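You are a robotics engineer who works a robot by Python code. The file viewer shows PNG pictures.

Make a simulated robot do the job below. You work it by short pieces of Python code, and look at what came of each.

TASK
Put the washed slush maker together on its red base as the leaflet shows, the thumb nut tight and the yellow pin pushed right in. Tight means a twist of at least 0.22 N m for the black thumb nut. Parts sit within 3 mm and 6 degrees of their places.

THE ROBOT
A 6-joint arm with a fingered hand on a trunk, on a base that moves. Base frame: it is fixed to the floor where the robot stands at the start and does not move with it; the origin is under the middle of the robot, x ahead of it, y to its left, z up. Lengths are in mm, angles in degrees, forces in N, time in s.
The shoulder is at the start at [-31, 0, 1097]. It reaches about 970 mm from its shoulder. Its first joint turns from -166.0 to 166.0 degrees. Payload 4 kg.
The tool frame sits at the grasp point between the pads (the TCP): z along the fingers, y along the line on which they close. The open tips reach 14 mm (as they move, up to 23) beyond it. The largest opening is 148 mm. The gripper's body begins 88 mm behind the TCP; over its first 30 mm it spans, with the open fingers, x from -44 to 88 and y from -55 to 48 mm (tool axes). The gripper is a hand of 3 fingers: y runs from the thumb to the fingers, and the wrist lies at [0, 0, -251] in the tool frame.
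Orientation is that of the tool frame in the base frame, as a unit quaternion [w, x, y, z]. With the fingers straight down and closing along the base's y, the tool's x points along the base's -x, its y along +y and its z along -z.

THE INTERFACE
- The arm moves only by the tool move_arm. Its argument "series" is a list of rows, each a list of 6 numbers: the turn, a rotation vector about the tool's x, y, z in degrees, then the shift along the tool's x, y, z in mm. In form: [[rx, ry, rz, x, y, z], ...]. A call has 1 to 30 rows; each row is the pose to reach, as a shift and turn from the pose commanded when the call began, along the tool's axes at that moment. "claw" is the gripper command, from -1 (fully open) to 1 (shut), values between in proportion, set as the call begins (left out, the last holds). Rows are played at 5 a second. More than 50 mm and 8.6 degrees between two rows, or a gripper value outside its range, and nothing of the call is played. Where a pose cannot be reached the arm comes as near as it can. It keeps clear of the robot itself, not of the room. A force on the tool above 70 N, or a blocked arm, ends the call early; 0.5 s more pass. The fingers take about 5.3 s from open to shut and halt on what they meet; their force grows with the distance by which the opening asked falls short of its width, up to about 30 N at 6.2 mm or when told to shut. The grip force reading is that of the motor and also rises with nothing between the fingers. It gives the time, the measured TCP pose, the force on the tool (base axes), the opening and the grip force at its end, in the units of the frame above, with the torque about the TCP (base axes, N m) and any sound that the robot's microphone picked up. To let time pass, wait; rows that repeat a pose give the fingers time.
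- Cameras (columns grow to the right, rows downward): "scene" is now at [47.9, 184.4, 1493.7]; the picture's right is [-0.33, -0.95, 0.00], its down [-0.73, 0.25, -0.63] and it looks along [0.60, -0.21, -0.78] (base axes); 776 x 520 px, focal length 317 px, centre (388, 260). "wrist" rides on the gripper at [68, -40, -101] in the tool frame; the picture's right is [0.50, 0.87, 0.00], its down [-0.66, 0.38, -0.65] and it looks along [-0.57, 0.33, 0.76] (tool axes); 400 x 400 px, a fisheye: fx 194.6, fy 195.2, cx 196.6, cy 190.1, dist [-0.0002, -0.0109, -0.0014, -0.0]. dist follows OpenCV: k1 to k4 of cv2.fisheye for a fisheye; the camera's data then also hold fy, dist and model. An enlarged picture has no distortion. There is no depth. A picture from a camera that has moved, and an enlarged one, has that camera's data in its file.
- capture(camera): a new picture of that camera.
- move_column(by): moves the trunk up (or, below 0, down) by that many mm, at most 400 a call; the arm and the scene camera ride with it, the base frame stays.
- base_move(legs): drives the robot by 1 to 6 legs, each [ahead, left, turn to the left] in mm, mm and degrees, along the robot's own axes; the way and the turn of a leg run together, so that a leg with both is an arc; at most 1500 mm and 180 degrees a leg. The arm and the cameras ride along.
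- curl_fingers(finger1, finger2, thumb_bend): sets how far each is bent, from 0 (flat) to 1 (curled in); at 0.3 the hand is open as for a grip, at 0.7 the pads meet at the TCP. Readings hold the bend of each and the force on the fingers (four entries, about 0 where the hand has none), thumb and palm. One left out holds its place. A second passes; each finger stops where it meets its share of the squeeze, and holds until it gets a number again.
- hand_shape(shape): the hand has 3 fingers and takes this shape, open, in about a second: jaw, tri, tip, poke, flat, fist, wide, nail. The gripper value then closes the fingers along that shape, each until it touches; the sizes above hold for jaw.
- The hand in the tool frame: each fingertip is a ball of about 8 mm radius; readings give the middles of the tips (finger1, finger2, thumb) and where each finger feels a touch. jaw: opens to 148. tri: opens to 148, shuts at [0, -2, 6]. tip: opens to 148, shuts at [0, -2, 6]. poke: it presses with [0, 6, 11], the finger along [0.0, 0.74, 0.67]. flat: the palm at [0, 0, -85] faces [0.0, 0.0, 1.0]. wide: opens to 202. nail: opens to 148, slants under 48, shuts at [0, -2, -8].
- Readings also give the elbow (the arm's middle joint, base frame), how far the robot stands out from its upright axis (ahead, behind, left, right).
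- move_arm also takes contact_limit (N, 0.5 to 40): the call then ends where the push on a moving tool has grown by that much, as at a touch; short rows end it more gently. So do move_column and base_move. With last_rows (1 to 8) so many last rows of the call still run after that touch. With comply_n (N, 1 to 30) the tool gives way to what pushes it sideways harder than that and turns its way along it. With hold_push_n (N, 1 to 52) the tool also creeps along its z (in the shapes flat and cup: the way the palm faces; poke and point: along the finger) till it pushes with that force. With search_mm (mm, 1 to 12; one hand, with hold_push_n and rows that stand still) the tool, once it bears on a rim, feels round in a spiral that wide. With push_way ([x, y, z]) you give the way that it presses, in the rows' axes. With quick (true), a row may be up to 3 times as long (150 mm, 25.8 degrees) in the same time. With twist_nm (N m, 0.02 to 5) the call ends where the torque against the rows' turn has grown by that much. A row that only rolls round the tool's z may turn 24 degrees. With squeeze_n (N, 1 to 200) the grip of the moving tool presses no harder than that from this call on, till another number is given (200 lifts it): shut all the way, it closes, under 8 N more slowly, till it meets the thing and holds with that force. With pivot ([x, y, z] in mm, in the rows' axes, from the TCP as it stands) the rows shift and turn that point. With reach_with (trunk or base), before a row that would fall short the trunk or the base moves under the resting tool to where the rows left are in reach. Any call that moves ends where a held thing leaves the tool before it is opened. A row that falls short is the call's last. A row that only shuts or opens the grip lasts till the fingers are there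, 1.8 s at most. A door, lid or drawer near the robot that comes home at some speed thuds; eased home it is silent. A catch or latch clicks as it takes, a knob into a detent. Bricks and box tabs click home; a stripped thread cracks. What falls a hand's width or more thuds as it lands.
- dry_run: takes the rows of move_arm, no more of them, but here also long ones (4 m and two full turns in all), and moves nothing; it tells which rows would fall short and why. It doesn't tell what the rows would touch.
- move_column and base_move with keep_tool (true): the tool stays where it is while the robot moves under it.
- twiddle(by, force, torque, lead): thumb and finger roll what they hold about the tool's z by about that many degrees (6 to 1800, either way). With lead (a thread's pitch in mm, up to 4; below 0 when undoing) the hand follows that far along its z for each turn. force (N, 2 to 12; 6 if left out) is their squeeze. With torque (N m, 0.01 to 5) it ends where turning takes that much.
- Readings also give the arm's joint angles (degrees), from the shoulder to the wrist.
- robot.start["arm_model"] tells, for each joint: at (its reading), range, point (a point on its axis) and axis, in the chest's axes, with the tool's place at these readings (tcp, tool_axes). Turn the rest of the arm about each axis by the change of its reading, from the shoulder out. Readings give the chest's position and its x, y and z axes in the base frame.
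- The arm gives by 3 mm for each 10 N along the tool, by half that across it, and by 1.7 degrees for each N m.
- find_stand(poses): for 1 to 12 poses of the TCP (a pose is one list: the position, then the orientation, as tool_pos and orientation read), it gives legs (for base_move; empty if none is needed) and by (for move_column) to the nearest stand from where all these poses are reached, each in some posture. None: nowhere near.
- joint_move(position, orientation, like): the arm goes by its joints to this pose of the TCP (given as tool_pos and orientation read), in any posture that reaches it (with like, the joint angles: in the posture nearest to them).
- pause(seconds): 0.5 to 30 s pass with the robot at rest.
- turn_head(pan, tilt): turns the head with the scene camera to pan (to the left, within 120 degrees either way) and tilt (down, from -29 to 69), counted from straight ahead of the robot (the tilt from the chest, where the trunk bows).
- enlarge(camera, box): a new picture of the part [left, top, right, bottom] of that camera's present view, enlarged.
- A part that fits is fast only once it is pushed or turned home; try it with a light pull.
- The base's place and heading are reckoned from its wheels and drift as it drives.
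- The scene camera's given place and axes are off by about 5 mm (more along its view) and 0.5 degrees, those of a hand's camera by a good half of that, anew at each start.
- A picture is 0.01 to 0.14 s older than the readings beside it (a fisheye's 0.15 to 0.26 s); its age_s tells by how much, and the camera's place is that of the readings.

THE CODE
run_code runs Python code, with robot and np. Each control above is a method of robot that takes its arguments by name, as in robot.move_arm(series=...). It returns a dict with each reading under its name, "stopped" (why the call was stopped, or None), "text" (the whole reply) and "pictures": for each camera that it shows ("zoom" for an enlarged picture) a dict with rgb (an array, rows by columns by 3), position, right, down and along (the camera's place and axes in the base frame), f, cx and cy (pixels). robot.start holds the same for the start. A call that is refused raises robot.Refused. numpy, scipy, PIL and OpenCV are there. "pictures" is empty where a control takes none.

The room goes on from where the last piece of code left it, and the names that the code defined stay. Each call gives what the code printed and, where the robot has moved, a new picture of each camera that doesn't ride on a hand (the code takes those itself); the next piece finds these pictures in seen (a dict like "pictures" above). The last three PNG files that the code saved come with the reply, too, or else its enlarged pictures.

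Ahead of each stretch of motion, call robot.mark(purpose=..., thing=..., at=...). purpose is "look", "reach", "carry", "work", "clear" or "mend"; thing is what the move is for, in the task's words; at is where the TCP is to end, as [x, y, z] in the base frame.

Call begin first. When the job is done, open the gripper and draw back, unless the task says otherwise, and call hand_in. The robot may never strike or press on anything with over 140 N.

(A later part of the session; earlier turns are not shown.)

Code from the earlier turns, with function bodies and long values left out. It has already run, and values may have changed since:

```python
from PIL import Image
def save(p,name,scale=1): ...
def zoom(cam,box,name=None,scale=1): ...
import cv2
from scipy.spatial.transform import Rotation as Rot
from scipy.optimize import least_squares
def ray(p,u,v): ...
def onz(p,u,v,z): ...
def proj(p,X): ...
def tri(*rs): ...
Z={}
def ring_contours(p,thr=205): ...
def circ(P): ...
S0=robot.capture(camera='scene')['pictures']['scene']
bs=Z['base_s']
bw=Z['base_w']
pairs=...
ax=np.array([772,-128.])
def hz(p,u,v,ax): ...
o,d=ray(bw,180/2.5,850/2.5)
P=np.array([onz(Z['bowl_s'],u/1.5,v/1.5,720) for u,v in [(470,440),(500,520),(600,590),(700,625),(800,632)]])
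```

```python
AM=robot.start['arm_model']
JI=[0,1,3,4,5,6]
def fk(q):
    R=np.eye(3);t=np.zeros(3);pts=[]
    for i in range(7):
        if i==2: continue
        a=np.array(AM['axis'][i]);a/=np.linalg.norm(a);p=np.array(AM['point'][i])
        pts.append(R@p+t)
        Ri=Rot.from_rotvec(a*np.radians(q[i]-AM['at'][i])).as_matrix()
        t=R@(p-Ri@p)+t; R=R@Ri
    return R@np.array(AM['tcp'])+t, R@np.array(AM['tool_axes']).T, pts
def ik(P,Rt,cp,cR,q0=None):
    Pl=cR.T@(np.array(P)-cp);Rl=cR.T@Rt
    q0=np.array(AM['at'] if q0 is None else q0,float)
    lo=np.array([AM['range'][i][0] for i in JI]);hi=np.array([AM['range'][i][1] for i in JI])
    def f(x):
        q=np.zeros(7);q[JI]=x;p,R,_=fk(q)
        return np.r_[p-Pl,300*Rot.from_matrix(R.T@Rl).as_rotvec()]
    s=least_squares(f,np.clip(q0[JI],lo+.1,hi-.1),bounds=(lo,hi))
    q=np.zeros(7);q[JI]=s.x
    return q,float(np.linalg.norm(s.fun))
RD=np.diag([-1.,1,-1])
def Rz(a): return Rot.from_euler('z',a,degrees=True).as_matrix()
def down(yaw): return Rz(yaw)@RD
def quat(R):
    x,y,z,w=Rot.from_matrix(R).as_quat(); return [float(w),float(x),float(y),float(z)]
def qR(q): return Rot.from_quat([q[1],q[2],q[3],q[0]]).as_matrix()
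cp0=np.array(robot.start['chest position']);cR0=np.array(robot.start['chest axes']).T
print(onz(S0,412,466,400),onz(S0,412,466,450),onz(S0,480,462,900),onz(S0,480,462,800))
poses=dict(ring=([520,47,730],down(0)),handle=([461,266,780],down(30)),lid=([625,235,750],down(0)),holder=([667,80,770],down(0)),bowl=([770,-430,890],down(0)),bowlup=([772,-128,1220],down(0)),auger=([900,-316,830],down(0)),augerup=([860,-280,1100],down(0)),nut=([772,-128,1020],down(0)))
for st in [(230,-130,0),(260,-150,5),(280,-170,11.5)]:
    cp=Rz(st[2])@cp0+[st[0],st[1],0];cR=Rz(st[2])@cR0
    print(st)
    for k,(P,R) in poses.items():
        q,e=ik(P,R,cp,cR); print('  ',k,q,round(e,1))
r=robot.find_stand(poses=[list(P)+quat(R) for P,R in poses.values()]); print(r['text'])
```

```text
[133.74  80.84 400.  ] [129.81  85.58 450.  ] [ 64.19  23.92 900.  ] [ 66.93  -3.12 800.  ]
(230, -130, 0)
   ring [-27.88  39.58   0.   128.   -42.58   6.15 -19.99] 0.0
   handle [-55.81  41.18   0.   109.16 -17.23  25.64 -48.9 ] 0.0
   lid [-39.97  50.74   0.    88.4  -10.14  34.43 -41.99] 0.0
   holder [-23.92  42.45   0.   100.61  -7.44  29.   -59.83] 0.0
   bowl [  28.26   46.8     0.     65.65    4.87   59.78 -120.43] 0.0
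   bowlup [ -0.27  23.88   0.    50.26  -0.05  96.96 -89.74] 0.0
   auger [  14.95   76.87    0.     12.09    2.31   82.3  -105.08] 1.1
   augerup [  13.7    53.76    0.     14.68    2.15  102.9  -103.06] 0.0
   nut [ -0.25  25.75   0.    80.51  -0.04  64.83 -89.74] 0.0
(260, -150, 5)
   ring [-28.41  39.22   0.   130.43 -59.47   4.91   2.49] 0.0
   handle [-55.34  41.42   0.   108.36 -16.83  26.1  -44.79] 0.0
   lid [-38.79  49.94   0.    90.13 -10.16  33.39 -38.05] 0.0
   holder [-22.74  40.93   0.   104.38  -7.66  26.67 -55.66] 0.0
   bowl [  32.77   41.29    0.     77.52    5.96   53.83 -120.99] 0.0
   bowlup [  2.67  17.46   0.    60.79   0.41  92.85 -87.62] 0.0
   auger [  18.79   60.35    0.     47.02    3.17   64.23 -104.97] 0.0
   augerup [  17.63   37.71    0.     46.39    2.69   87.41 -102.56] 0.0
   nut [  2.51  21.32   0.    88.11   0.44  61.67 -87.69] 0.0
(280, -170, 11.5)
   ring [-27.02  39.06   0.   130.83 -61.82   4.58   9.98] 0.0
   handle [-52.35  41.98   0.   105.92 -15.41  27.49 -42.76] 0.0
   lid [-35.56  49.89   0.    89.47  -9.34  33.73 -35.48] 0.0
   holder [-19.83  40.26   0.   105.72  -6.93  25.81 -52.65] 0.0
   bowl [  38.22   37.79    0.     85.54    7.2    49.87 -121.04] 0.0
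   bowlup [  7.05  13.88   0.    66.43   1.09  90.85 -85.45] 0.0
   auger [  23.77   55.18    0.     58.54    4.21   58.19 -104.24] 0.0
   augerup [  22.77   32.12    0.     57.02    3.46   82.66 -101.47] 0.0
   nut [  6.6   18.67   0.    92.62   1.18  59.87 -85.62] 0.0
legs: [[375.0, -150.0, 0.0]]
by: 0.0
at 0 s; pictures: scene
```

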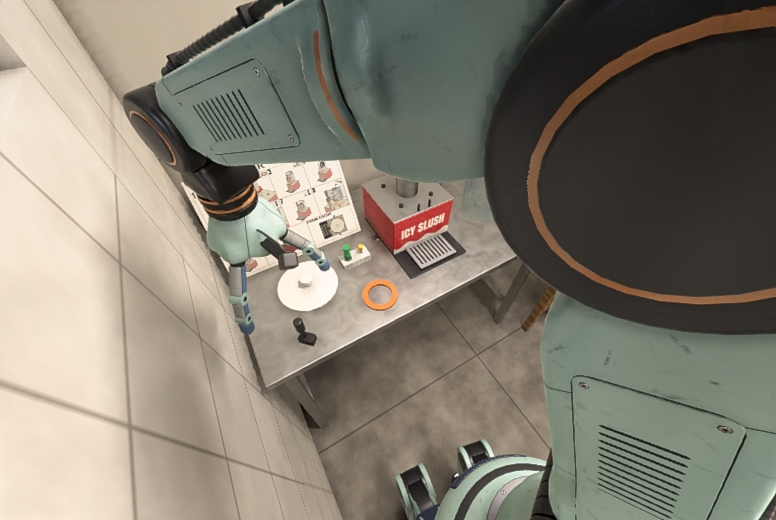

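```python
import time, pickle
ST={}
cur={}
def cap(cam):
    r=robot.capture(camera=cam); cur[cam]=r['pictures'][cam]; cur['r']=r; return cur[cam]
def look(cam,X,size,name=None,scale=None):
    p=cur[cam]; X=np.array(X,float)
    pts=np.array([X+np.array(d)*size/2 for d in [(1,0,0),(-1,0,0),(0,1,0),(0,-1,0),(0,0,1),(0,0,-1)]])
    uv=proj(p,pts); H,W=p['rgb'].shape[:2]
    b=[max(0,uv[:,0].min()),max(0,uv[:,1].min()),min(W,uv[:,0].max()),min(H,uv[:,1].max())]
    b=[int(b[0]),int(b[1]),int(np.ceil(b[2])),int(np.ceil(b[3]))]
    return zoom(cam,b,name,scale or (2.5 if cam=='wrist' else 1.5))
def tiles(cam):
    out=[]
    if cam=='wrist':
        e=[0,50,105,168,232,295,350,400]
        for i in range(7):
            for j in range(7):
                c=np.hypot((e[i]+e[i+1])/2-197,(e[j]+e[j+1])/2-190)
                if c>205: continue
                try: out.append(zoom(cam,[e[i],e[j],e[i+1],e[j+1]]))
                except Exception as ex: print(i,j,ex)
    return out
t=time.time()
cap('scene');cap('wrist');print(cur['r']['text'])
ST['s0']=dict(r=robot.start,wrist=cur['wrist'],scene=cur['scene'],wt=tiles('wrist'),st=[zoom('scene',[x,y,x+129,y+86]) for x in (230,359) for y in (150,236,322)])
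print(time.time()-t,len(ST['s0']['wt']),[round(p['f']) for p in ST['s0']['wt']])
```

```text
taken
20.120312452316284 38 [200, 529, 214, 266, 545, 756, 879, 686, 255, 448, 784, 998, 1081, 918, 642, 205, 601, 941, 1118, 1187, 1034, 797, 436, 424, 760, 966, 1053, 899, 618, 210, 499, 708, 829, 638, 264, 200, 473, 215]
at 0 s; pictures: 066_zoom.png, 067_zoom.png, 068_zoom.png
```

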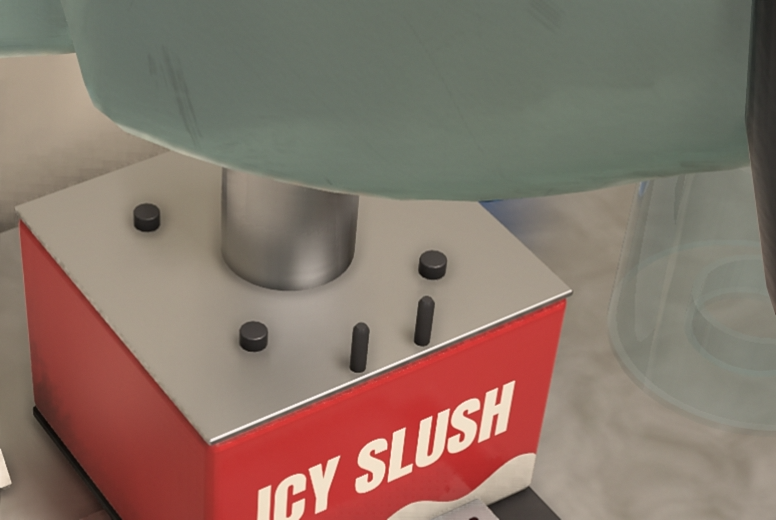

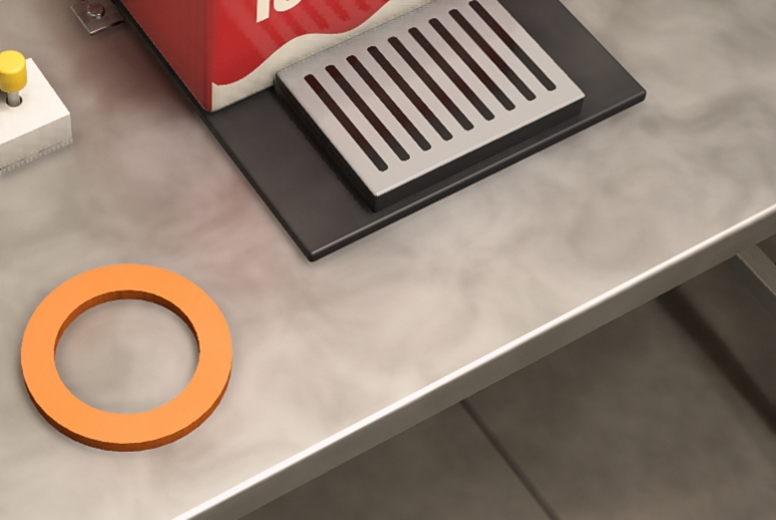

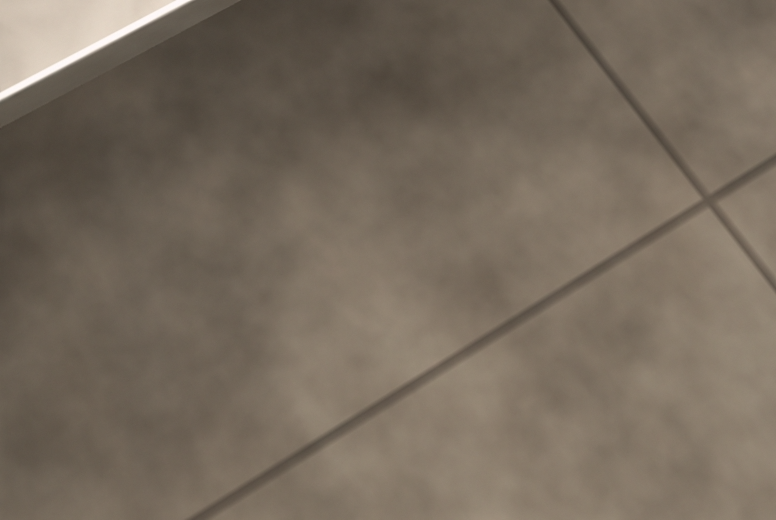

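```python
from scipy.spatial.transform import Slerp
from scipy.interpolate import PchipInterpolator
cmd={'P':np.array(robot.start['tool_pos'],float),'R':qR(robot.start['orientation'])}
last={'r':robot.start}
def pose(r=None):
    r=r or last['r']; return np.array(r['tool_pos'],float),qR(r['orientation'])
def brief(r):
    keys=['time','tool_pos','force','torque','opening','grip_force','finger forces','fingertips','joint angles','chest position']
    print('stopped:',r['stopped'],'|',' | '.join(f"{k}: {r.get(k)}" for k in keys))
    known=set(robot.start.keys())
    for line in r['text'].split('\n'):
        if line.split(':')[0] not in known: print('   >',line)
def upd(r,sync=False):
    last['r']=r
    for c,p in (r.get('pictures') or {}).items(): cur[c]=p
    if sync: cmd['P'],cmd['R']=pose(r)
    return r
def path(wps,step=40,astep=7.5,ease=True,blend=30):
    """wps: list of (P,R) after the commanded pose; corners are rounded; gives poses per row"""
    Ps=[cmd['P']]+[np.array(w[0],float) for w in wps]; Rs=[cmd['R']]+[w[1] for w in wps]
    c=[0]
    for i in range(1,len(Ps)):
        c.append(c[-1]+max(np.linalg.norm(Ps[i]-Ps[i-1])/step,np.degrees(Rot.from_matrix(Rs[i-1].T@Rs[i]).magnitude())/astep,1e-3))
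    c=np.array(c);L=c[-1];Ps=np.array(Ps);sl=Slerp(c,Rot.from_matrix(np.array(Rs)))
    if ease and L>1.5:
        n=int(np.ceil(L+1.7)); w=np.ones(n); w[0]=w[-1]=.4
        if n>3: w[1]=w[-2]=.75
    else: n=int(np.ceil(L-1e-6)); w=np.ones(max(n,1))
    s=np.minimum(np.cumsum(w)/w.sum()*L,L)
    out=[]
    for x in s:
        h=min(blend/step,x,L-x); xs=np.linspace(x-h,x+h,21)
        out.append((np.array([np.interp(xs,c,Ps[:,k]).mean() for k in range(3)]),sl(x).as_matrix()))
    return out
def rows_of(ps):
    return [[float(v) for v in np.r_[np.degrees(Rot.from_matrix(cmd['R'].T@R).as_rotvec()),cmd['R'].T@(P-cmd['P'])]] for P,R in ps]
def go(wps,step=40,astep=7.5,ease=True,blend=30,hold=0,dry=False,**kw):
    ps=path(wps,step,astep,ease,blend); ps+= [ps[-1]]*hold
    if dry:
        if len(ps)>30: ps=[ps[int(i)] for i in np.linspace(0,len(ps)-1,30)]
        r=robot.dry_run(series=rows_of(ps)); print(len(ps),r['text']); return r
    while ps:
        ch,ps=ps[:30],ps[30:]
        r=robot.move_arm(series=rows_of(ch),**kw)
        special=r['stopped'] or any(k in kw for k in ('hold_push_n','comply_n'))
        upd(r,sync=bool(special))
        if not special: cmd['P'],cmd['R']=ch[-1]
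        if r['stopped']: break
    brief(r); P,R=pose(r); print('   err',P-cmd['P'],np.degrees(Rot.from_matrix(R@cmd['R'].T).as_rotvec()))
    return r
def station(name,wt=True):
    cap('scene');cap('wrist')
    ST[name]=dict(r=last['r'],wrist=cur['wrist'],scene=cur['scene'],wt=tiles('wrist') if wt else [],st=[],cmd=dict(cmd))
    return ST[name]
go([([520,47,900],down(-60))],dry=True)
robot.mark(purpose='reach',thing='orange seal ring',at=[520,47,742])
r=go([([520,47,900],down(-60))])
s=station('s1'); save(s['wrist'],'a.png',2.5)
```

```text
10 every row is in reach
fingertips at the last pose, as now bent (base frame): [[519.0, 129.0, 895.0], [590.0, 6.0, 895.0], [448.0, 6.0, 895.0]]
stopped: None | time: 2.5 | tool_pos: [520.9, 47.1, 900.9] | force: [-0.1, 0.0, 0.0] | torque: [0.0, -0.02, 0.0] | opening: 148.0 | grip_force: 0.0 | finger forces: [0.0, 0.0, 0.1, 0.0, 0.1, 0.0] | fingertips: [[71.6, 40.7, 5.8], [-71.5, 40.9, 6.2], [0.1, -81.6, 5.9]] | joint angles: [-5.1, 31.7, 0.0, 91.8, -0.8, 47.6, -24.2] | chest position: [-60.9, -0.3, 1101.6]
   > joints allow a turn about the tool's z of: [190.0, -140.0]
   err [0.9 0.1 0.9] [ 0.26 -0.02 -0.26]
at 3 s; pictures: scene, a.png
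```

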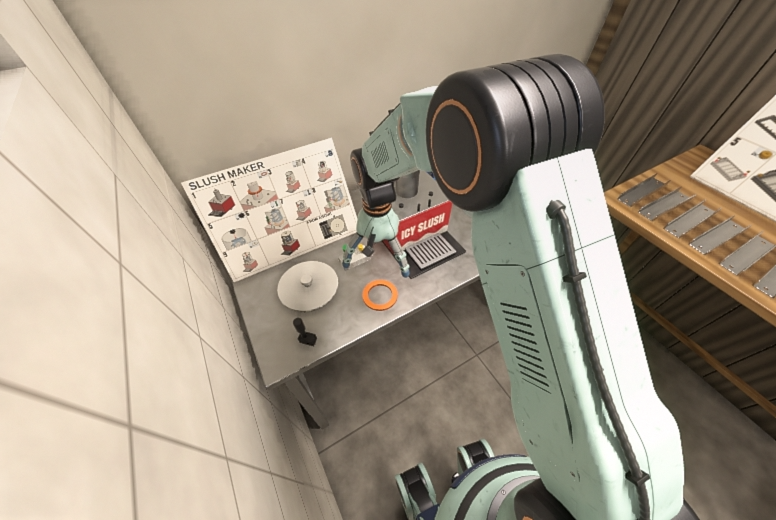

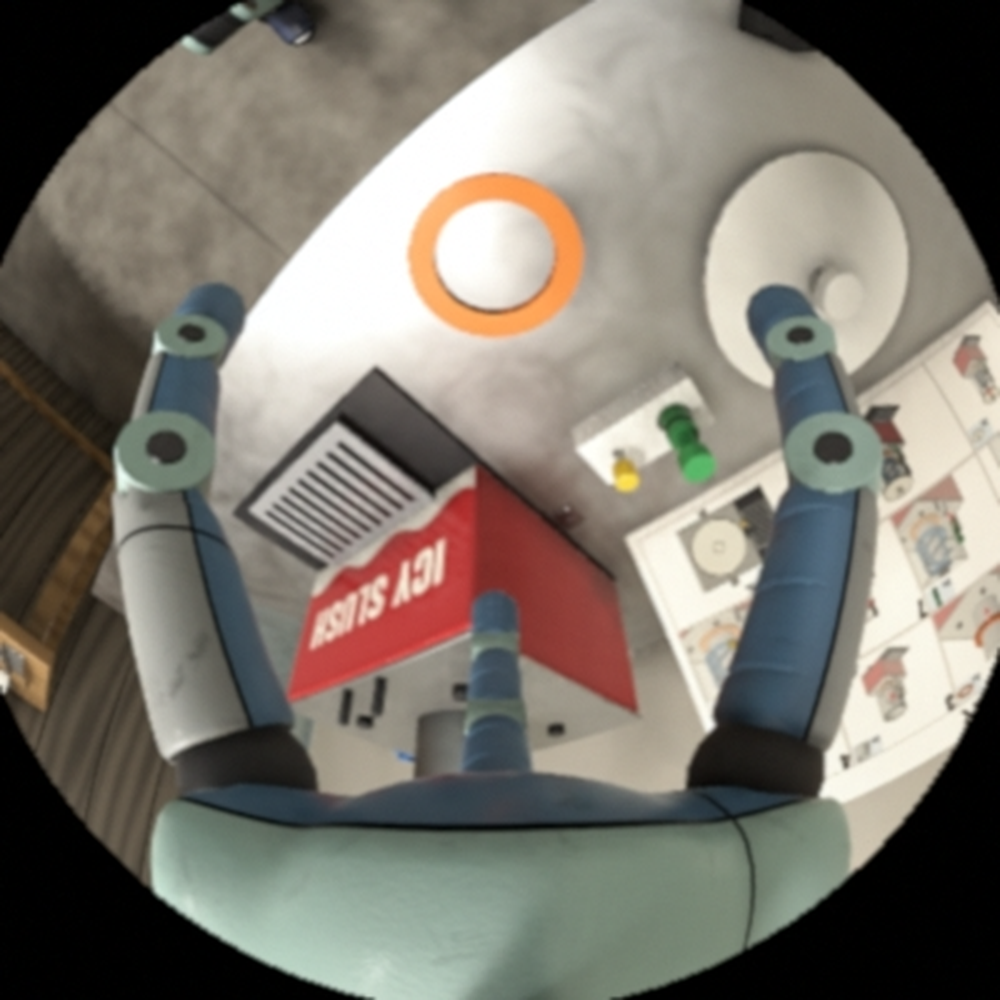

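```python
ST['s1']['st']=[zoom('scene',[x,y,x+129,y+86]) for x in (170,270,370) for y in (125,200,275,350)]
def mosaic(tl,O,U,V,nu,nv,res):
    """texture of the plane O+u*U+v*V from tiles; picks the tile with highest f"""
    uu,vv=np.meshgrid(np.arange(nu)*res,np.arange(nv)*res)
    X=(np.array(O)+uu[...,None]*np.array(U)+vv[...,None]*np.array(V)).reshape(-1,3)
    out=np.zeros((nv,nu,3),np.uint8);ok=np.zeros((nv,nu),bool)
    for p in sorted(tl,key=lambda p:p['f']):
        uv=proj(p,X).reshape(nv,nu,2).astype(np.float32);H,W=p['rgb'].shape[:2]
        fr=(((X-p['position'])@p['along'])>1).reshape(nv,nu)
        m=fr&(uv[...,0]>=0.5)&(uv[...,0]<W-1.5)&(uv[...,1]>=.5)&(uv[...,1]<H-1.5)
        if not m.any(): continue
        uv[~m]=0
        im=cv2.remap(p['rgb'],uv[...,0],uv[...,1],cv2.INTER_CUBIC,borderMode=cv2.BORDER_REPLICATE)
        out[m]=im[m];ok|=m
    return out,ok
S1=ST['s1']['scene']
BL=onz(S1,233,282,720);BR=onz(S1,361,230,720);print(BL,BR)
U=(BR-BL);Wd=np.linalg.norm(U);U/=Wd
def onplane(p,u,v,O,n):
    o,d=ray(p,u,v); return o+d*((np.array(O)-o)@n)/(d@n)
TR=onplane(S1,331,138,BR,U);TL=onplane(S1,181,176,BL,U);print(TR,TL,Wd)
V=BR-TR;Hh=np.linalg.norm(V);V/=Hh
LF=dict(O=BL-V*Hh,U=U,V=V,W=Wd,H=Hh)
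im,ok=mosaic(ST['s1']['st'],LF['O'],U,V,int(Wd/0.2),int(Hh/0.2),0.2);print(im.shape)
h,w=im.shape[:2]
Image.fromarray(im[:int(h*.7),:w//2+30]).save('a.png');Image.fromarray(im[:int(h*.7),w//2-30:]).save('b.png');Image.fromarray(im[int(h*.65):,:]).save('c.png')
```

```text
[711.88 443.74 720.  ] [795.56  23.82 720.  ]
[955.68  55.73 976.5 ] [923.89 485.99 961.6 ] 428.1778972727459
(1520, 2140, 3)
at 3 s; pictures: a.png, b.png
```

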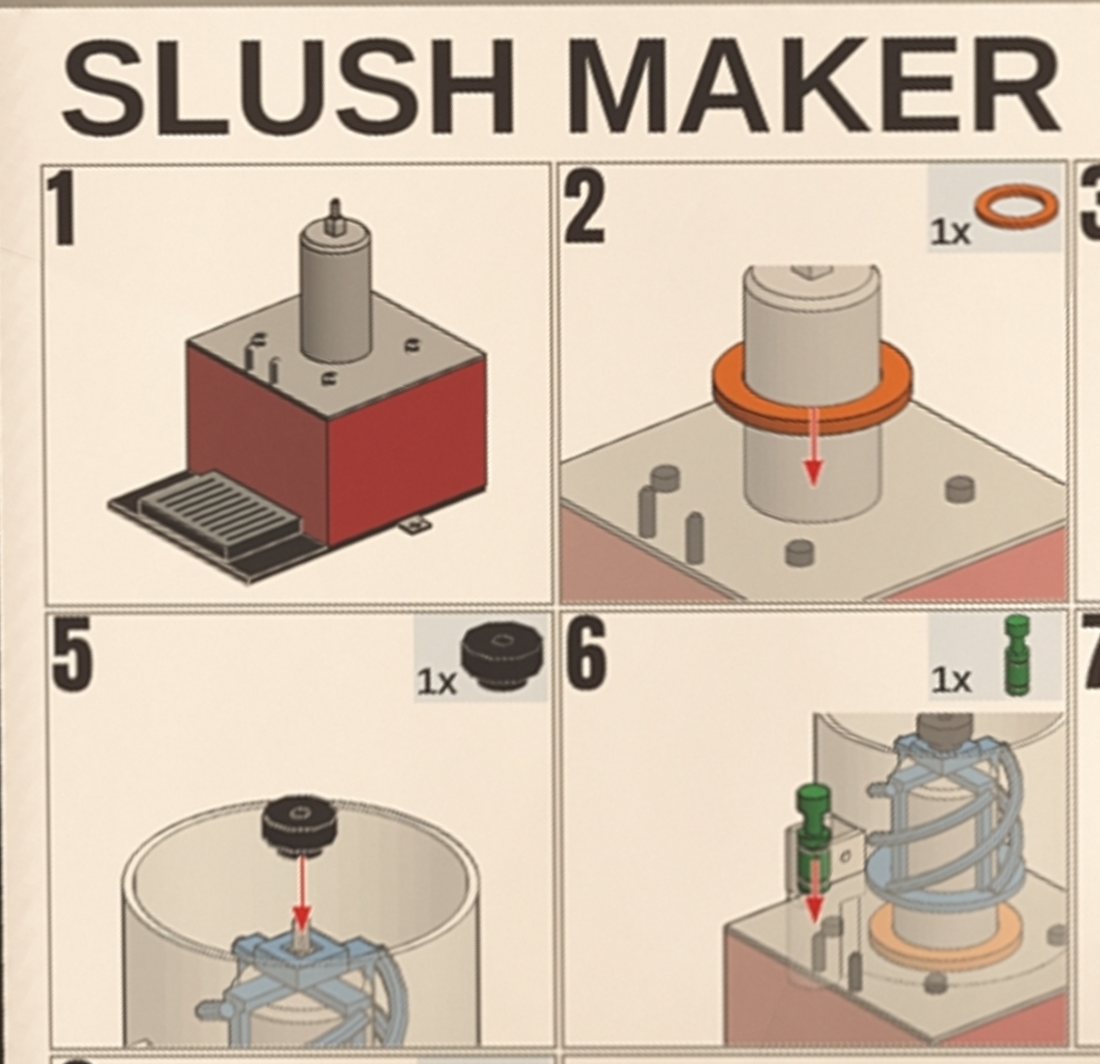

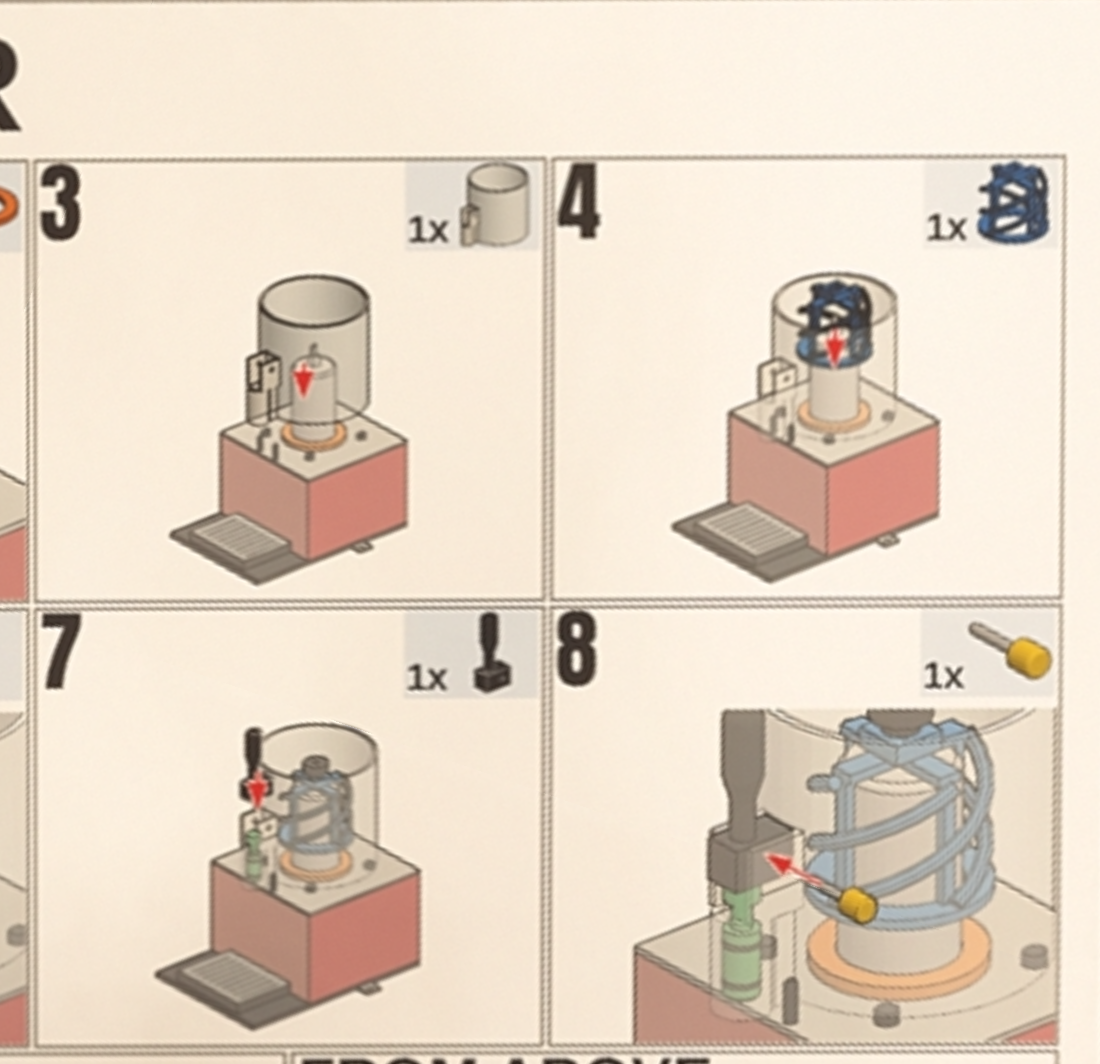

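```python
Image.fromarray(im[int(h*.66):,:]).resize((1500,362)).save('a.png')
ims=[]
for tl in [ST['s1']['st'],ST['s0']['wt'],ST['s1']['wt']]:
    a,_=mosaic(tl,LF['O'],U,V,int(Wd/0.8),int(Hh/0.8),0.8);ims.append(a)
Image.fromarray(np.hstack(ims)).save('b.png')
ims=[]
for tl in [ST['s1']['st'],ST['s0']['wt'],ST['s1']['wt']]:
    a,_=mosaic(tl,[350,400,720],[1,0,0],[0,-1,0],450,800,1);ims.append(a)
Image.fromarray(np.hstack(ims)).save('c.png')
for k in ['s0','s1']:
    P,R=pose(ST[k]['r']);w=ST[k]['wrist'];print(R.T@(w['position']-P),[np.round(R.T@w[a],4).tolist() for a in ('right','down','along')], ST[k]['r']['orientation'],ST[k]['scene']['position'])
```

```text
[  68.4  -40.9 -102.8] [[0.4993, 0.8664, 0.0003], [-0.6555, 0.378, -0.6539], [-0.5667, 0.3263, 0.7565]] [0.0, 0.0, 1.0, 0.0] [  47.9  184.4 1493.7]
[  69.56  -38.77 -102.34] [[0.5004, 0.8658, 0.0004], [-0.6546, 0.3786, -0.6543], [-0.5667, 0.3271, 0.7562]] [-0.001, 0.502, 0.865, 0.002] [  47.8  184.5 1493.7]
at 3 s; pictures: a.png, b.png, c.png
```

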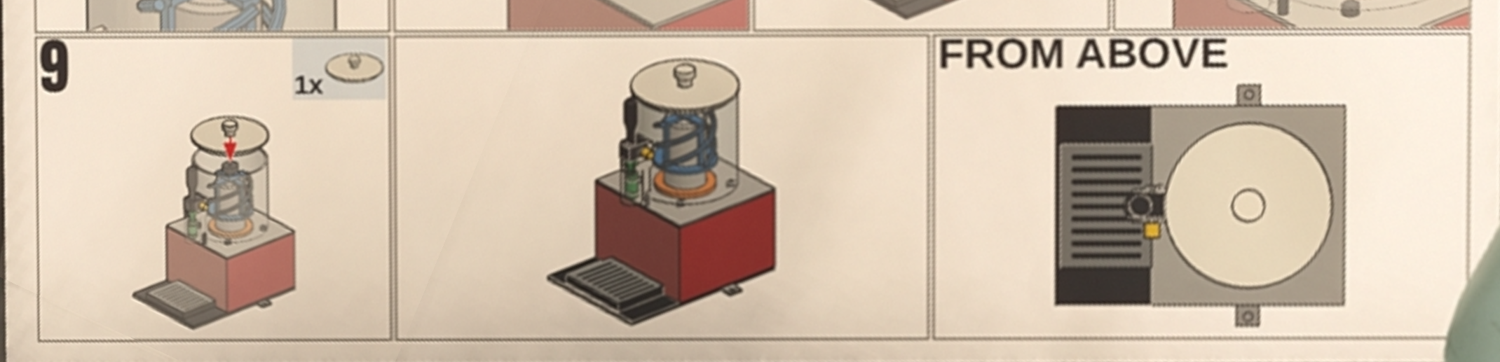

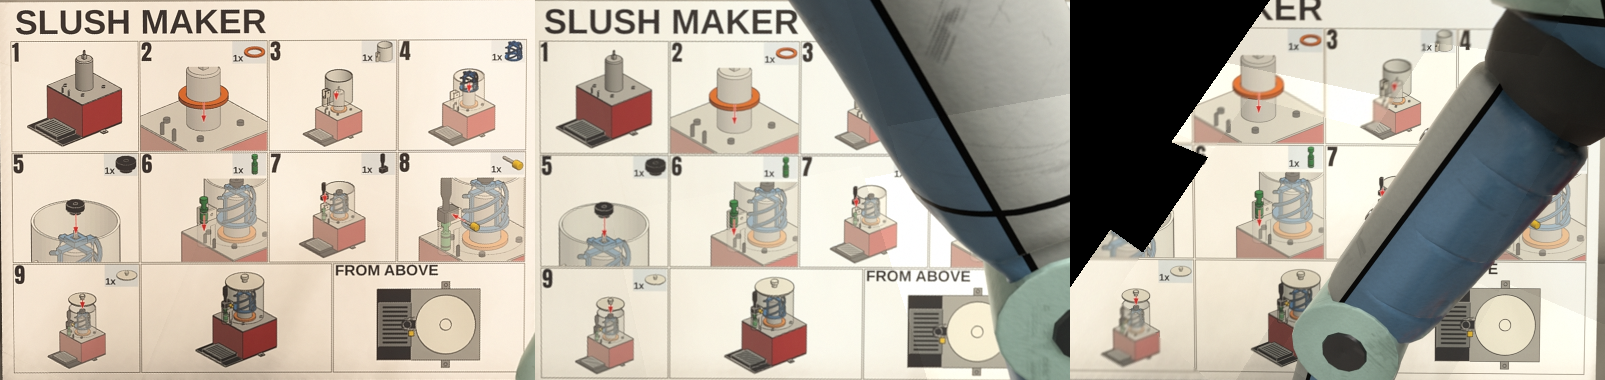

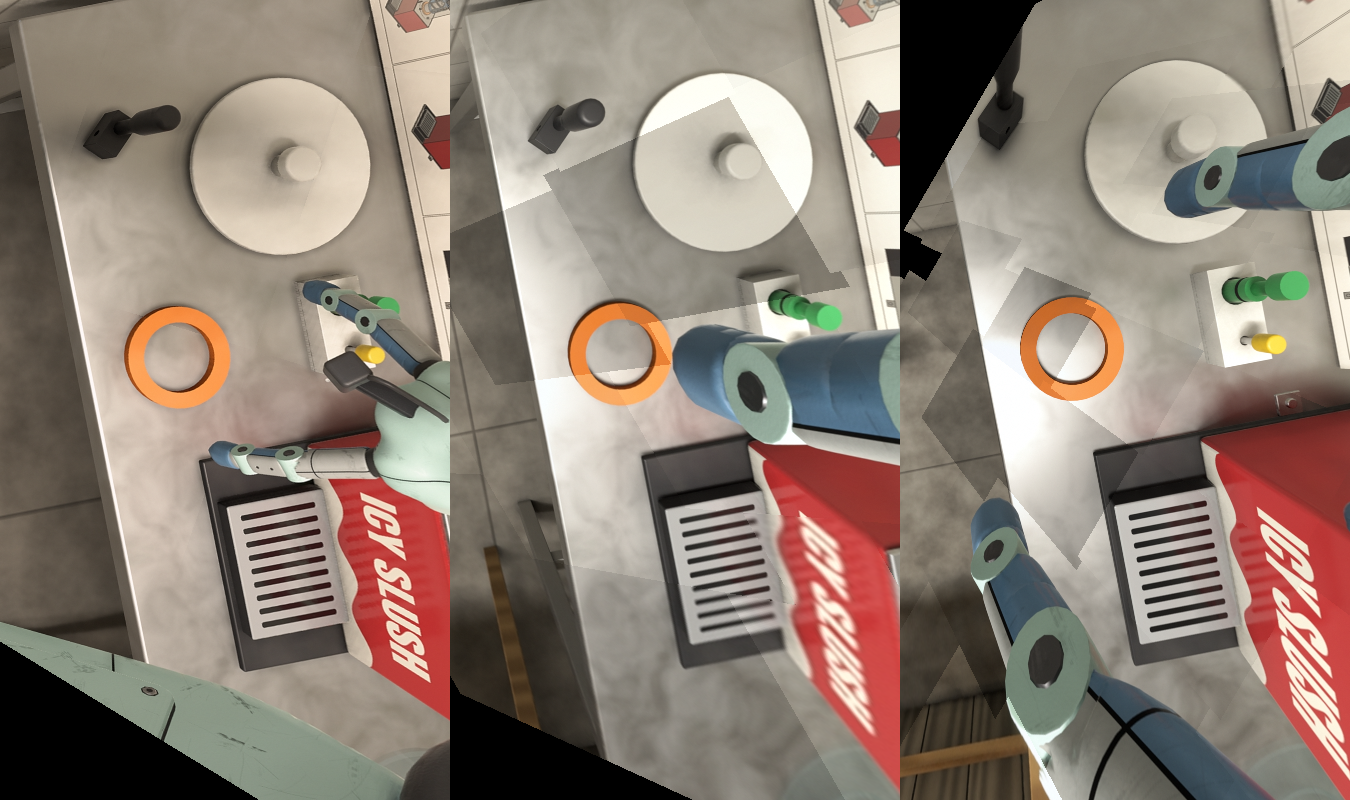

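```python
def camR(p): 
    M=np.array([p['right'],p['down'],p['along']]).T; u,_,vt=np.linalg.svd(M); return u@vt
yaw0=11.4
EX=Rz(yaw0)@[1,0,0];EY=Rz(yaw0)@[0,1,0];EZ=np.array([0,0,1.])
PL={'leaf':dict(O=LF['O'],U=U,V=V,w=Wd,h=Hh,res=0.5,ref=('s1','st'),half=18),
    'front':dict(O=np.array([660.,-45,855]),U=-EY,V=-EZ,w=215,h=125,res=0.4,ref=('s0','st'),half=20),
    'grill':dict(O=np.array([563.,-75,738]),U=-EY,V=EX,w=160,h=105,res=0.4,ref=('s0','st'),half=14)}
def gray(a): return cv2.cvtColor(a,cv2.COLOR_RGB2GRAY).astype(np.float32)
for k,pl in PL.items():
    a,ok=mosaic(ST[pl['ref'][0]][pl['ref'][1]],pl['O'],pl['U'],pl['V'],int(pl['w']/pl['res']),int(pl['h']/pl['res']),pl['res'])
    pl['img']=a; g=cv2.GaussianBlur(gray(a),(0,0),1.0); pl['g']=g
    m=np.zeros(g.shape,np.uint8);b=pl['half']+8;m[b:-b,b:-b]=1
    pl['pts']=np.round(cv2.goodFeaturesToTrack(g,{'leaf':110,'front':30,'grill':22}[k],0.05,22,mask=m,blockSize=7)[:,0,:]).astype(int)
def show_pl():
    out=[]
    for k in ['front','grill']:
        a=PL[k]['img'].copy()
        for u,v in PL[k]['pts']: cv2.circle(a,(int(u),int(v)),3,(0,255,0),1)
        out.append(a)
    H=max(a.shape[0] for a in out); return np.hstack([np.pad(a,((0,H-a.shape[0]),(0,0),(0,0))) for a in out])
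Image.fromarray(show_pl()).save('a.png')
Z['ring_w1']=look('wrist',[521,51,725],125,'b.png')
for z in [715,720,725,730,735]:
    print(z,[circ(np.array([onz(Z[k],u,v,z) for u,v in ring_contours(Z[k],190)[0][::4]])) for k in ['ring_s','ring_w','ring_w1']])
Z['hand_s']=look('scene',[521,47,960],260,'c.png')
```

```text
715 [array([531.85,  41.99,  51.09,   0.14]), array([522.88,  44.19,  51.25,   0.17]), array([522.86,  50.66,  52.32,   0.14])]
720 [array([528.74,  42.9 ,  50.77,   0.13]), array([520.66,  46.06,  50.71,   0.16]), array([521.64,  51.3 ,  51.41,   0.14])]
725 [array([525.64,  43.82,  50.44,   0.13]), array([518.44,  47.92,  50.18,   0.16]), array([520.43,  51.95,  50.5 ,   0.13])]
730 [array([522.53,  44.73,  50.11,   0.13]), array([516.22,  49.79,  49.65,   0.16]), array([519.21,  52.59,  49.6 ,   0.13])]
735 [array([519.42,  45.65,  49.78,   0.13]), array([514.  ,  51.65,  49.12,   0.16]), array([517.99,  53.23,  48.69,   0.13])]
at 3 s; pictures: a.png, b.png, c.png
```

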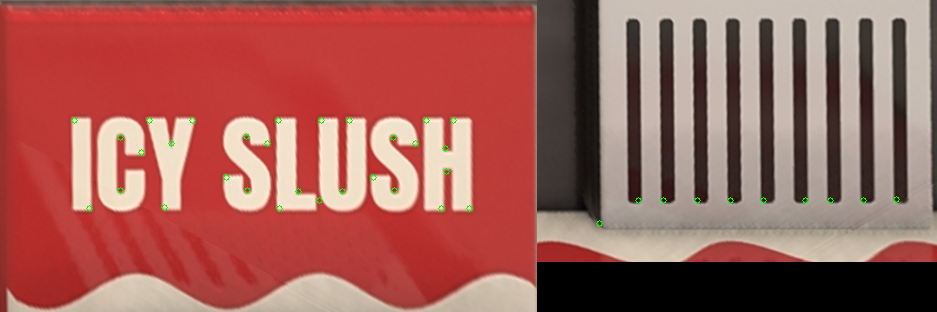

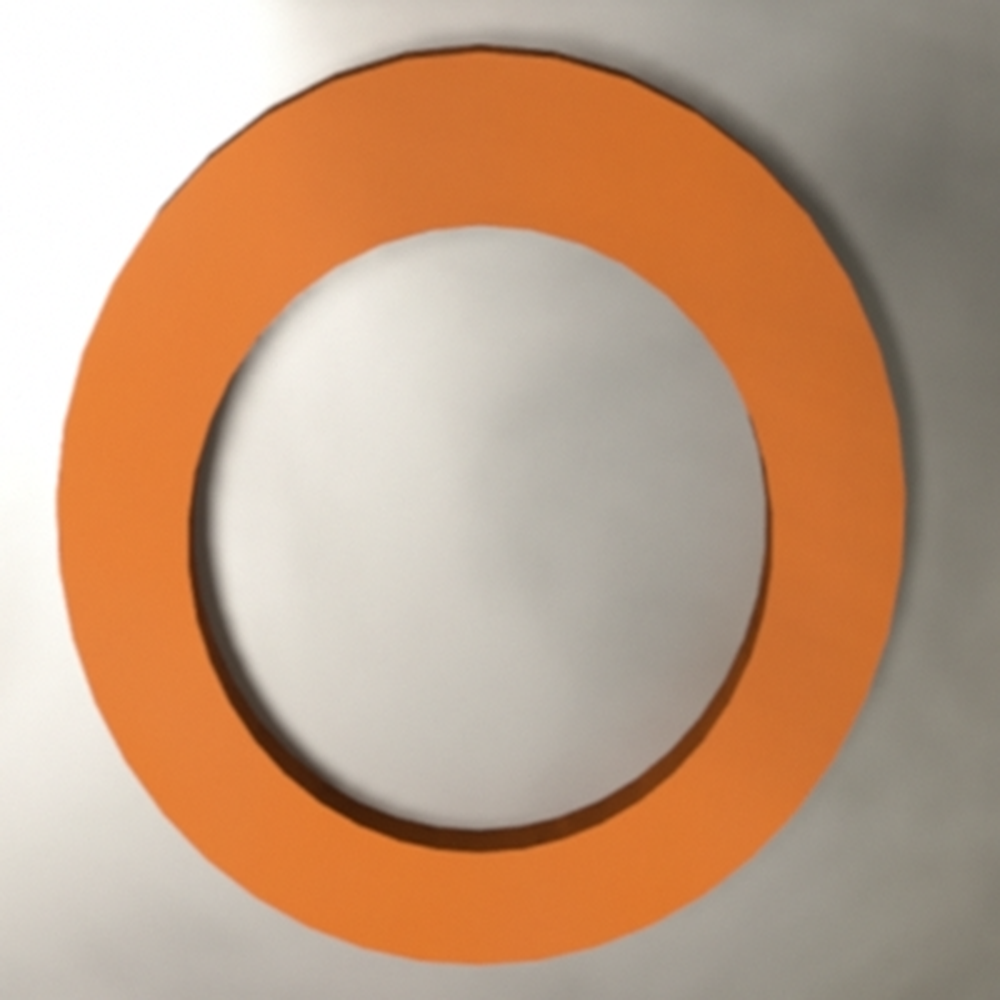

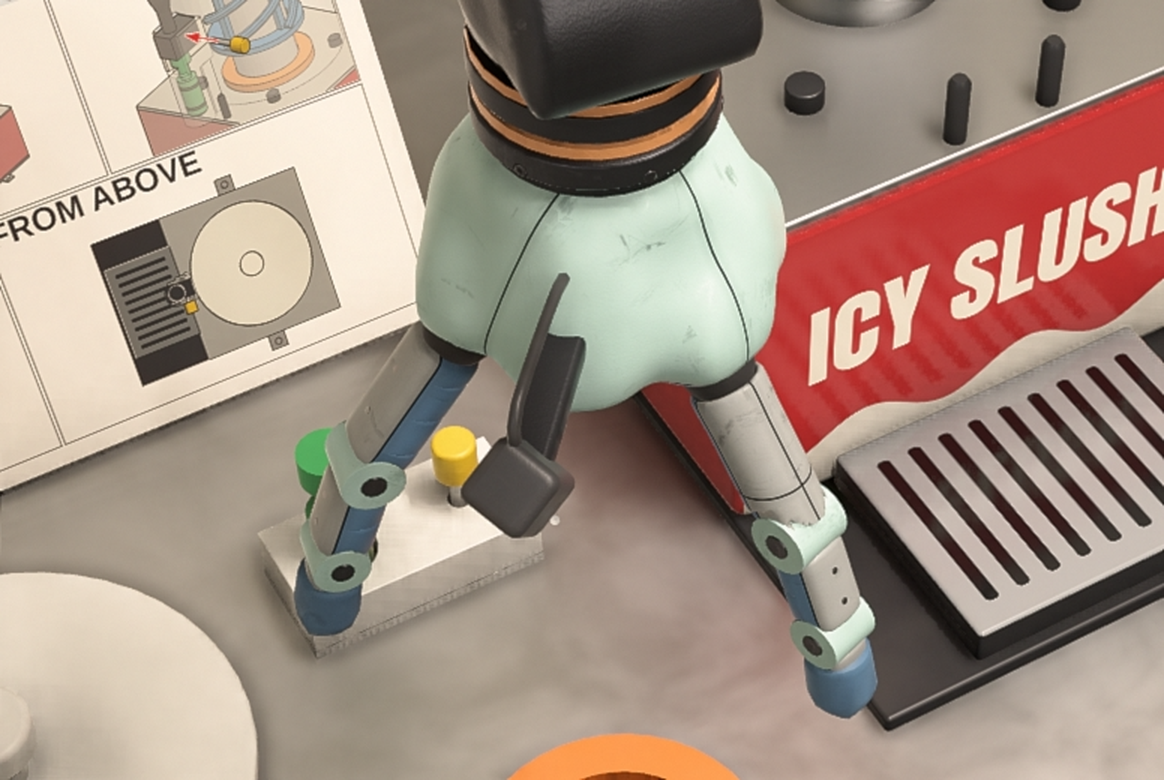

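```python
pl=PL['grill'];pl['O']=pl['O']-EX*12;pl['w']=175
a,ok=mosaic(ST['s0']['st'],pl['O'],pl['U'],pl['V'],int(pl['w']/pl['res']),int(pl['h']/pl['res']),pl['res']);pl['img']=a;pl['g']=cv2.GaussianBlur(gray(a),(0,0),1.0)
pl['pts']=np.array([(int(96+33.3*i),v) for i in range(9) for v in (54,228)])
def match_plane(k,tl,S=30,thr=0.85):
    pl=PL[k];res=pl['res'];h=pl['half'];pad=S+h+2
    O=pl['O']-pad*res*(pl['U']+pl['V'])
    a,ok=mosaic(tl,O,pl['U'],pl['V'],pl['g'].shape[1]+2*pad,pl['g'].shape[0]+2*pad,res)
    g=cv2.GaussianBlur(gray(a),(0,0),1.0);out={};off=(0,0);S2=S
    if k=='grill':
        T=pl['g'][35:250,55:400];c=cv2.matchTemplate(g[35+pad-S:250+pad+S,55+pad-S:400+pad+S],T,cv2.TM_CCOEFF_NORMED)
        _,mx,_,(x,y)=cv2.minMaxLoc(c)
        if mx<0.6: return {}
        off=(x-S,y-S);S2=8
    for i,(u,v) in enumerate(pl['pts']):
        T=pl['g'][v-h:v+h+1,u-h:u+h+1];uu=u+pad+off[0];vv=v+pad+off[1]
        c=cv2.matchTemplate(g[vv-h-S2:vv+h+S2+1,uu-h-S2:uu+h+S2+1],T,cv2.TM_CCOEFF_NORMED)
        _,mx,_,(x,y)=cv2.minMaxLoc(c)
        if mx<thr or x in(0,2*S2) or y in(0,2*S2): continue
        if not ok[vv+y-S2-h:vv+y-S2+h+1,uu+x-S2-h:uu+x-S2+h+1].all(): continue
        gx=(c[y,x+1]-c[y,x-1])/2;gy=(c[y+1,x]-c[y-1,x])/2
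        Hs=np.array([[c[y,x+1]+c[y,x-1]-2*mx,(c[y+1,x+1]+c[y-1,x-1]-c[y+1,x-1]-c[y-1,x+1])/4],[0,c[y+1,x]+c[y-1,x]-2*mx]]);Hs[1,0]=Hs[0,1]
        ev=np.linalg.eigvalsh(-Hs)
        if ev[0]<0.08*ev[1] or ev[0]<=0: continue
        d=-np.linalg.solve(Hs,[gx,gy])
        du,dv=off[0]+x-S2+d[0],off[1]+y-S2+d[1]
        out[(k,i)]=(pl['O']+(u+du)*res*pl['U']+(v+dv)*res*pl['V'],(u,v),(u+du,v+dv))
    if len(out)>=6:
        ks=list(out);Hm,inl=cv2.findHomography(np.float32([out[q][1] for q in ks]),np.float32([out[q][2] for q in ks]),cv2.RANSAC,1.5)
        if inl is not None: out={q:out[q] for q,f in zip(ks,inl[:,0]) if f}
    elif len(out)<3: out={}
    return {q:v[0] for q,v in out.items()}
VW={}
def addview(name,kind,tl,stand=0,guess=None,S=30):
    p=tl[0];C=np.array(p['position']);R=camR(p);obs={}
    tl2=tl if guess is None else [withpose(t,*guess) for t in tl]
    C2,R2=np.array(tl2[0]['position']),camR(tl2[0])
    for k in PL:
        for q,X in match_plane(k,tl2,S).items():
            d=R2.T@(X-C2);obs[q]=d/np.linalg.norm(d)
    VW[name]=dict(kind=kind,C=C,R=R,obs=obs,stand=stand)
    print(name,{k:sum(q[0]==k for q in obs) for k in PL})
def withpose(p,C,R):
    q=dict(p);q['position']=np.array(C);q['right'],q['down'],q['along']=R[:,0],R[:,1],R[:,2];return q
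def addobs(name,key,p,u,v):
    o,d=ray(p,u,v);VW[name]['obs'][key]=camR(p).T@d
addview('s0s','scene',ST['s0']['st']);addview('s1s','scene',ST['s1']['st']);addview('s0w','wrist',ST['s0']['wt']);addview('s1w','wrist',ST['s1']['wt'])
from scipy.sparse import lil_matrix
CAL={}
def ba(verbose=True):
    names=list(VW);cnt={}
    for n in names:
        for q in VW[n]['obs']: cnt.setdefault(q,[]).append(n)
    keys=[];X0=[]
    for q,ns in cnt.items():
        rs=[(VW[n].get('Cc',VW[n]['C']),VW[n].get('Rc',VW[n]['R'])@VW[n]['obs'][q]) for n in ns]
        D=np.array([d for _,d in rs])
        if len(ns)<2 or (D@D.T).min()>np.cos(np.radians(3)): continue
        keys.append(q);X0.append(tri(*rs)[0])
    ki={q:i for i,q in enumerate(keys)};nst=max(VW[n]['stand'] for n in names)
    ob=[(j,ki[q],d) for j,n in enumerate(names) for q,d in VW[n]['obs'].items() if q in ki]
    oj=np.array([o[0] for o in ob]);ok_=np.array([o[1] for o in ob]);od=np.array([o[2] for o in ob])
    e1=np.cross(od,[0,1,0.01]);e1/=np.linalg.norm(e1,axis=1)[:,None];e2=np.cross(od,e1)
    sig=np.array([0.0002 if VW[names[j]]['kind']=='scene' else 0.0005 for j in oj])
    ng=12+3*nst;nv=len(names)
    def poses(x):
        Cs=[];Rs=[]
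        for j,n in enumerate(names):
            v=VW[n];m=x[0:6] if v['kind']=='wrist' else x[6:12];e=x[ng+6*j:ng+6*j+6]
            C=v['C']+v['R']@m[:3]+e[:3];R=Rot.from_rotvec(np.radians(e[3:])).as_matrix()@v['R']@Rot.from_rotvec(np.radians(m[3:])).as_matrix()
            if v['stand']<nst:
                s=x[12+3*v['stand']:15+3*v['stand']];Q=Rz(s[2]);C=Q@(C-[600,0,0])+[600+s[0],s[1],0];R=Q@R
            Cs.append(C);Rs.append(R)
        return np.array(Cs),np.array(Rs)
    ps=np.r_[[3]*3,[.3]*3,5,5,10,[.5]*3,[30,30,3]*nst,np.concatenate([[.6]*3+[.12]*3 if VW[n]['kind']=='wrist' else [.3]*3+[.04]*3 for n in names])]
    npar=ng+6*nv
    def resid(x):
        Cs,Rs=poses(x);X=x[npar:].reshape(-1,3)
        d=np.einsum('nij,ni->nj',Rs[oj],X[ok_]-Cs[oj]);d/=np.linalg.norm(d,axis=1)[:,None]
        return np.stack([(d*e1).sum(1),(d*e2).sum(1)],1)/sig[:,None]
    x=np.r_[np.zeros(npar),np.array(X0).ravel()]
    if CAL.get('nst')==nst: x[:ng]=CAL['x'][:ng]
    for it in range(12):
        r0=resid(x);w=1/np.sqrt(1+(r0**2).sum(1)/4) if it>2 else np.ones(len(r0))
        J=np.zeros((len(r0),2,len(x)))
        for i in range(ng):
            y=x.copy();y[i]+=1e-3;J[:,:,i]=(resid(y)-r0)/1e-3
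        for i in range(6):
            y=x.copy();y[ng+i:npar:6]+=1e-3;J[np.arange(len(r0)),:,ng+6*oj+i]=(resid(y)-r0)/1e-3
        for i in range(3):
            y=x.copy();y[npar+i::3]+=1e-3;J[np.arange(len(r0)),:,npar+3*ok_+i]=(resid(y)-r0)/1e-3
        J=(J*w[:,None,None]).reshape(-1,len(x));rr=(r0*w[:,None]).ravel()
        A=J.T@J;b=J.T@rr;A[np.arange(npar),np.arange(npar)]+=1/ps**2;b[:npar]+=x[:npar]/ps**2
        x-=np.linalg.solve(A+1e-6*np.eye(len(x)),b)
    sd=np.sqrt(np.diag(np.linalg.inv(A+1e-6*np.eye(len(x)))));Cs,Rs=poses(x);r0=np.linalg.norm(resid(x),axis=1)
    for j,n in enumerate(names): VW[n]['Cc'],VW[n]['Rc']=Cs[j],Rs[j]
    CAL.update(x=x,nst=nst,wrist=x[:6],scene=x[6:12],X={q:x[npar+3*i:npar+3*i+3] for q,i in ki.items()})
    if verbose:
        print('wrist',x[:6],sd[:6]);print('scene',x[6:12],sd[6:12]);print('stands',x[12:ng])
        for j,n in enumerate(names): print(n,x[ng+6*j:ng+6*j+6],(oj==j).sum(),'med',round(float(np.median(r0[oj==j])),2) if (oj==j).any() else None)
def fix(p,name): return withpose(p,VW[name]['Cc'],VW[name]['Rc'])
def cal(p,kind):
    m=CAL[kind];R=camR(p);return withpose(p,p['position']+R@m[:3],R@Rot.from_rotvec(np.radians(m[3:])).as_matrix())
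ba()
for z in [722,725,728,731]:
    print(z,[circ(np.array([onz(fix(Z[k],n),u,v,z) for u,v in ring_contours(Z[k],190)[0][::4]])) for k,n in [('ring_s','s0s'),('ring_w','s0w'),('ring_w1','s1w')]])
for k in PL:
    X=np.array([v for q,v in CAL['X'].items() if q[0]==k]);c=X.mean(0);u_,s_,vt=np.linalg.svd(X-c);print(k,c,np.round(vt[2],4).tolist(),s_[2]/np.sqrt(len(X)))
```

```text
s0s {'leaf': 47, 'front': 29, 'grill': 18}
s1s {'leaf': 110, 'front': 29, 'grill': 18}
s0w {'leaf': 84, 'front': 0, 'grill': 15}
s1w {'leaf': 48, 'front': 16, 'grill': 18}
wrist [-0.25  0.56  1.43 -0.3  -0.06 -0.14] [1.41 2.04 2.33 0.14 0.19 0.21]
scene [-0.74 -2.82 -1.17 -0.38 -0.22  0.22] [2.16 2.32 3.23 0.15 0.19 0.22]
stands []
s0s [ 0.   -0.04 -0.01  0.    0.    0.  ] 67 med 0.27
s1s [ 0.    0.04  0.02  0.   -0.   -0.  ] 126 med 0.2
s0w [-0.01  0.08 -0.07  0.02 -0.03 -0.01] 97 med 0.2
s1w [-0.03 -0.08  0.04 -0.03  0.    0.02] 82 med 0.2
722 [array([525.14,  48.97,  50.49,   0.11]), array([524.38,  47.89,  50.6 ,   0.16]), array([523.1 ,  49.24,  51.03,   0.15])]
725 [array([523.3 ,  49.5 ,  50.29,   0.11]), array([523.03,  49.01,  50.28,   0.16]), array([522.36,  49.64,  50.49,   0.15])]
728 [array([521.45,  50.02,  50.1 ,   0.11]), array([521.67,  50.12,  49.96,   0.16]), array([521.62,  50.04,  49.94,   0.14])]
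731 [array([519.61,  50.55,  49.9 ,   0.11]), array([520.31,  51.24,  49.64,   0.16]), array([520.88,  50.44,  49.4 ,   0.14])]
leaf [824.02 294.3  875.14] [0.8516, 0.1615, -0.4986] 0.5167428109199228
front [ 657.83 -115.08  808.18] [0.9822, 0.1879, -0.0013] 0.1449146160846789
grill [ 615.44 -146.33  745.02] [0.0021, -0.0037, -1.0] 0.08103994229795256
at 3 s; pictures: none, as the robot has not moved
```

```python
def cl(op,full=148): return float(np.clip(1-2*op/full,-1,1))
robot.mark(purpose='reach',thing='orange seal ring',at=[521.6,50.1,742])
r=go([([521.4,50.1,752],down(-60))],claw=cl(114),step=35)
tipz=max(t[2] for t in r['fingertips'])+8;print(tipz)
r=go([([521.4,50.1,720+tipz+0.5],down(-60))],step=4,contact_limit=2.5,ease=False)
s=station('s2'); save(s['wrist'],'a.png',2.5)
p=look('scene',[521,50,740],170,'b.png')
```

```text
stopped: None | time: 4.2 | tool_pos: [522.6, 49.0, 753.8] | force: [0.0, 0.0, 0.2] | torque: [0.02, 0.03, 0.0] | opening: 111.5 | grip_force: 0.1 | finger forces: [0.1, 0.0, 0.0, 0.1, 0.0, 0.0] | fingertips: [[55.1, 32.8, 6.3], [-55.6, 33.5, 5.7], [1.0, -65.6, 6.5]] | joint angles: [-5.0, 47.6, 0.0, 90.1, -1.2, 33.3, -23.9] | chest position: [-60.8, -0.4, 1101.6]
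   > joints allow a turn about the tool's z of: [190.0, -150.0]
   err [ 1.2 -1.1  1.8] [ 0.16  0.04 -0.16]
14.5
stopped: None | time: 5.6 | tool_pos: [522.0, 49.7, 736.9] | force: [0.6, 0.0, 0.3] | torque: [-0.01, 0.0, 0.01] | opening: 112.5 | grip_force: 0.1 | finger forces: [0.0, 0.0, 0.1, 0.0, 0.0, 0.0] | fingertips: [[55.6, 32.4, 5.9], [-56.2, 31.9, 5.7], [1.0, -65.6, 6.5]] | joint angles: [-5.1, 49.6, 0.0, 89.6, -1.3, 31.8, -23.8] | chest position: [-60.8, -0.4, 1101.6]
   > joints allow a turn about the tool's z of: [190.0, -150.0]
   err [ 0.6 -0.4  1.9] [ 0.16  0.04 -0.16]
at 6 s; pictures: scene, a.png, b.png
```

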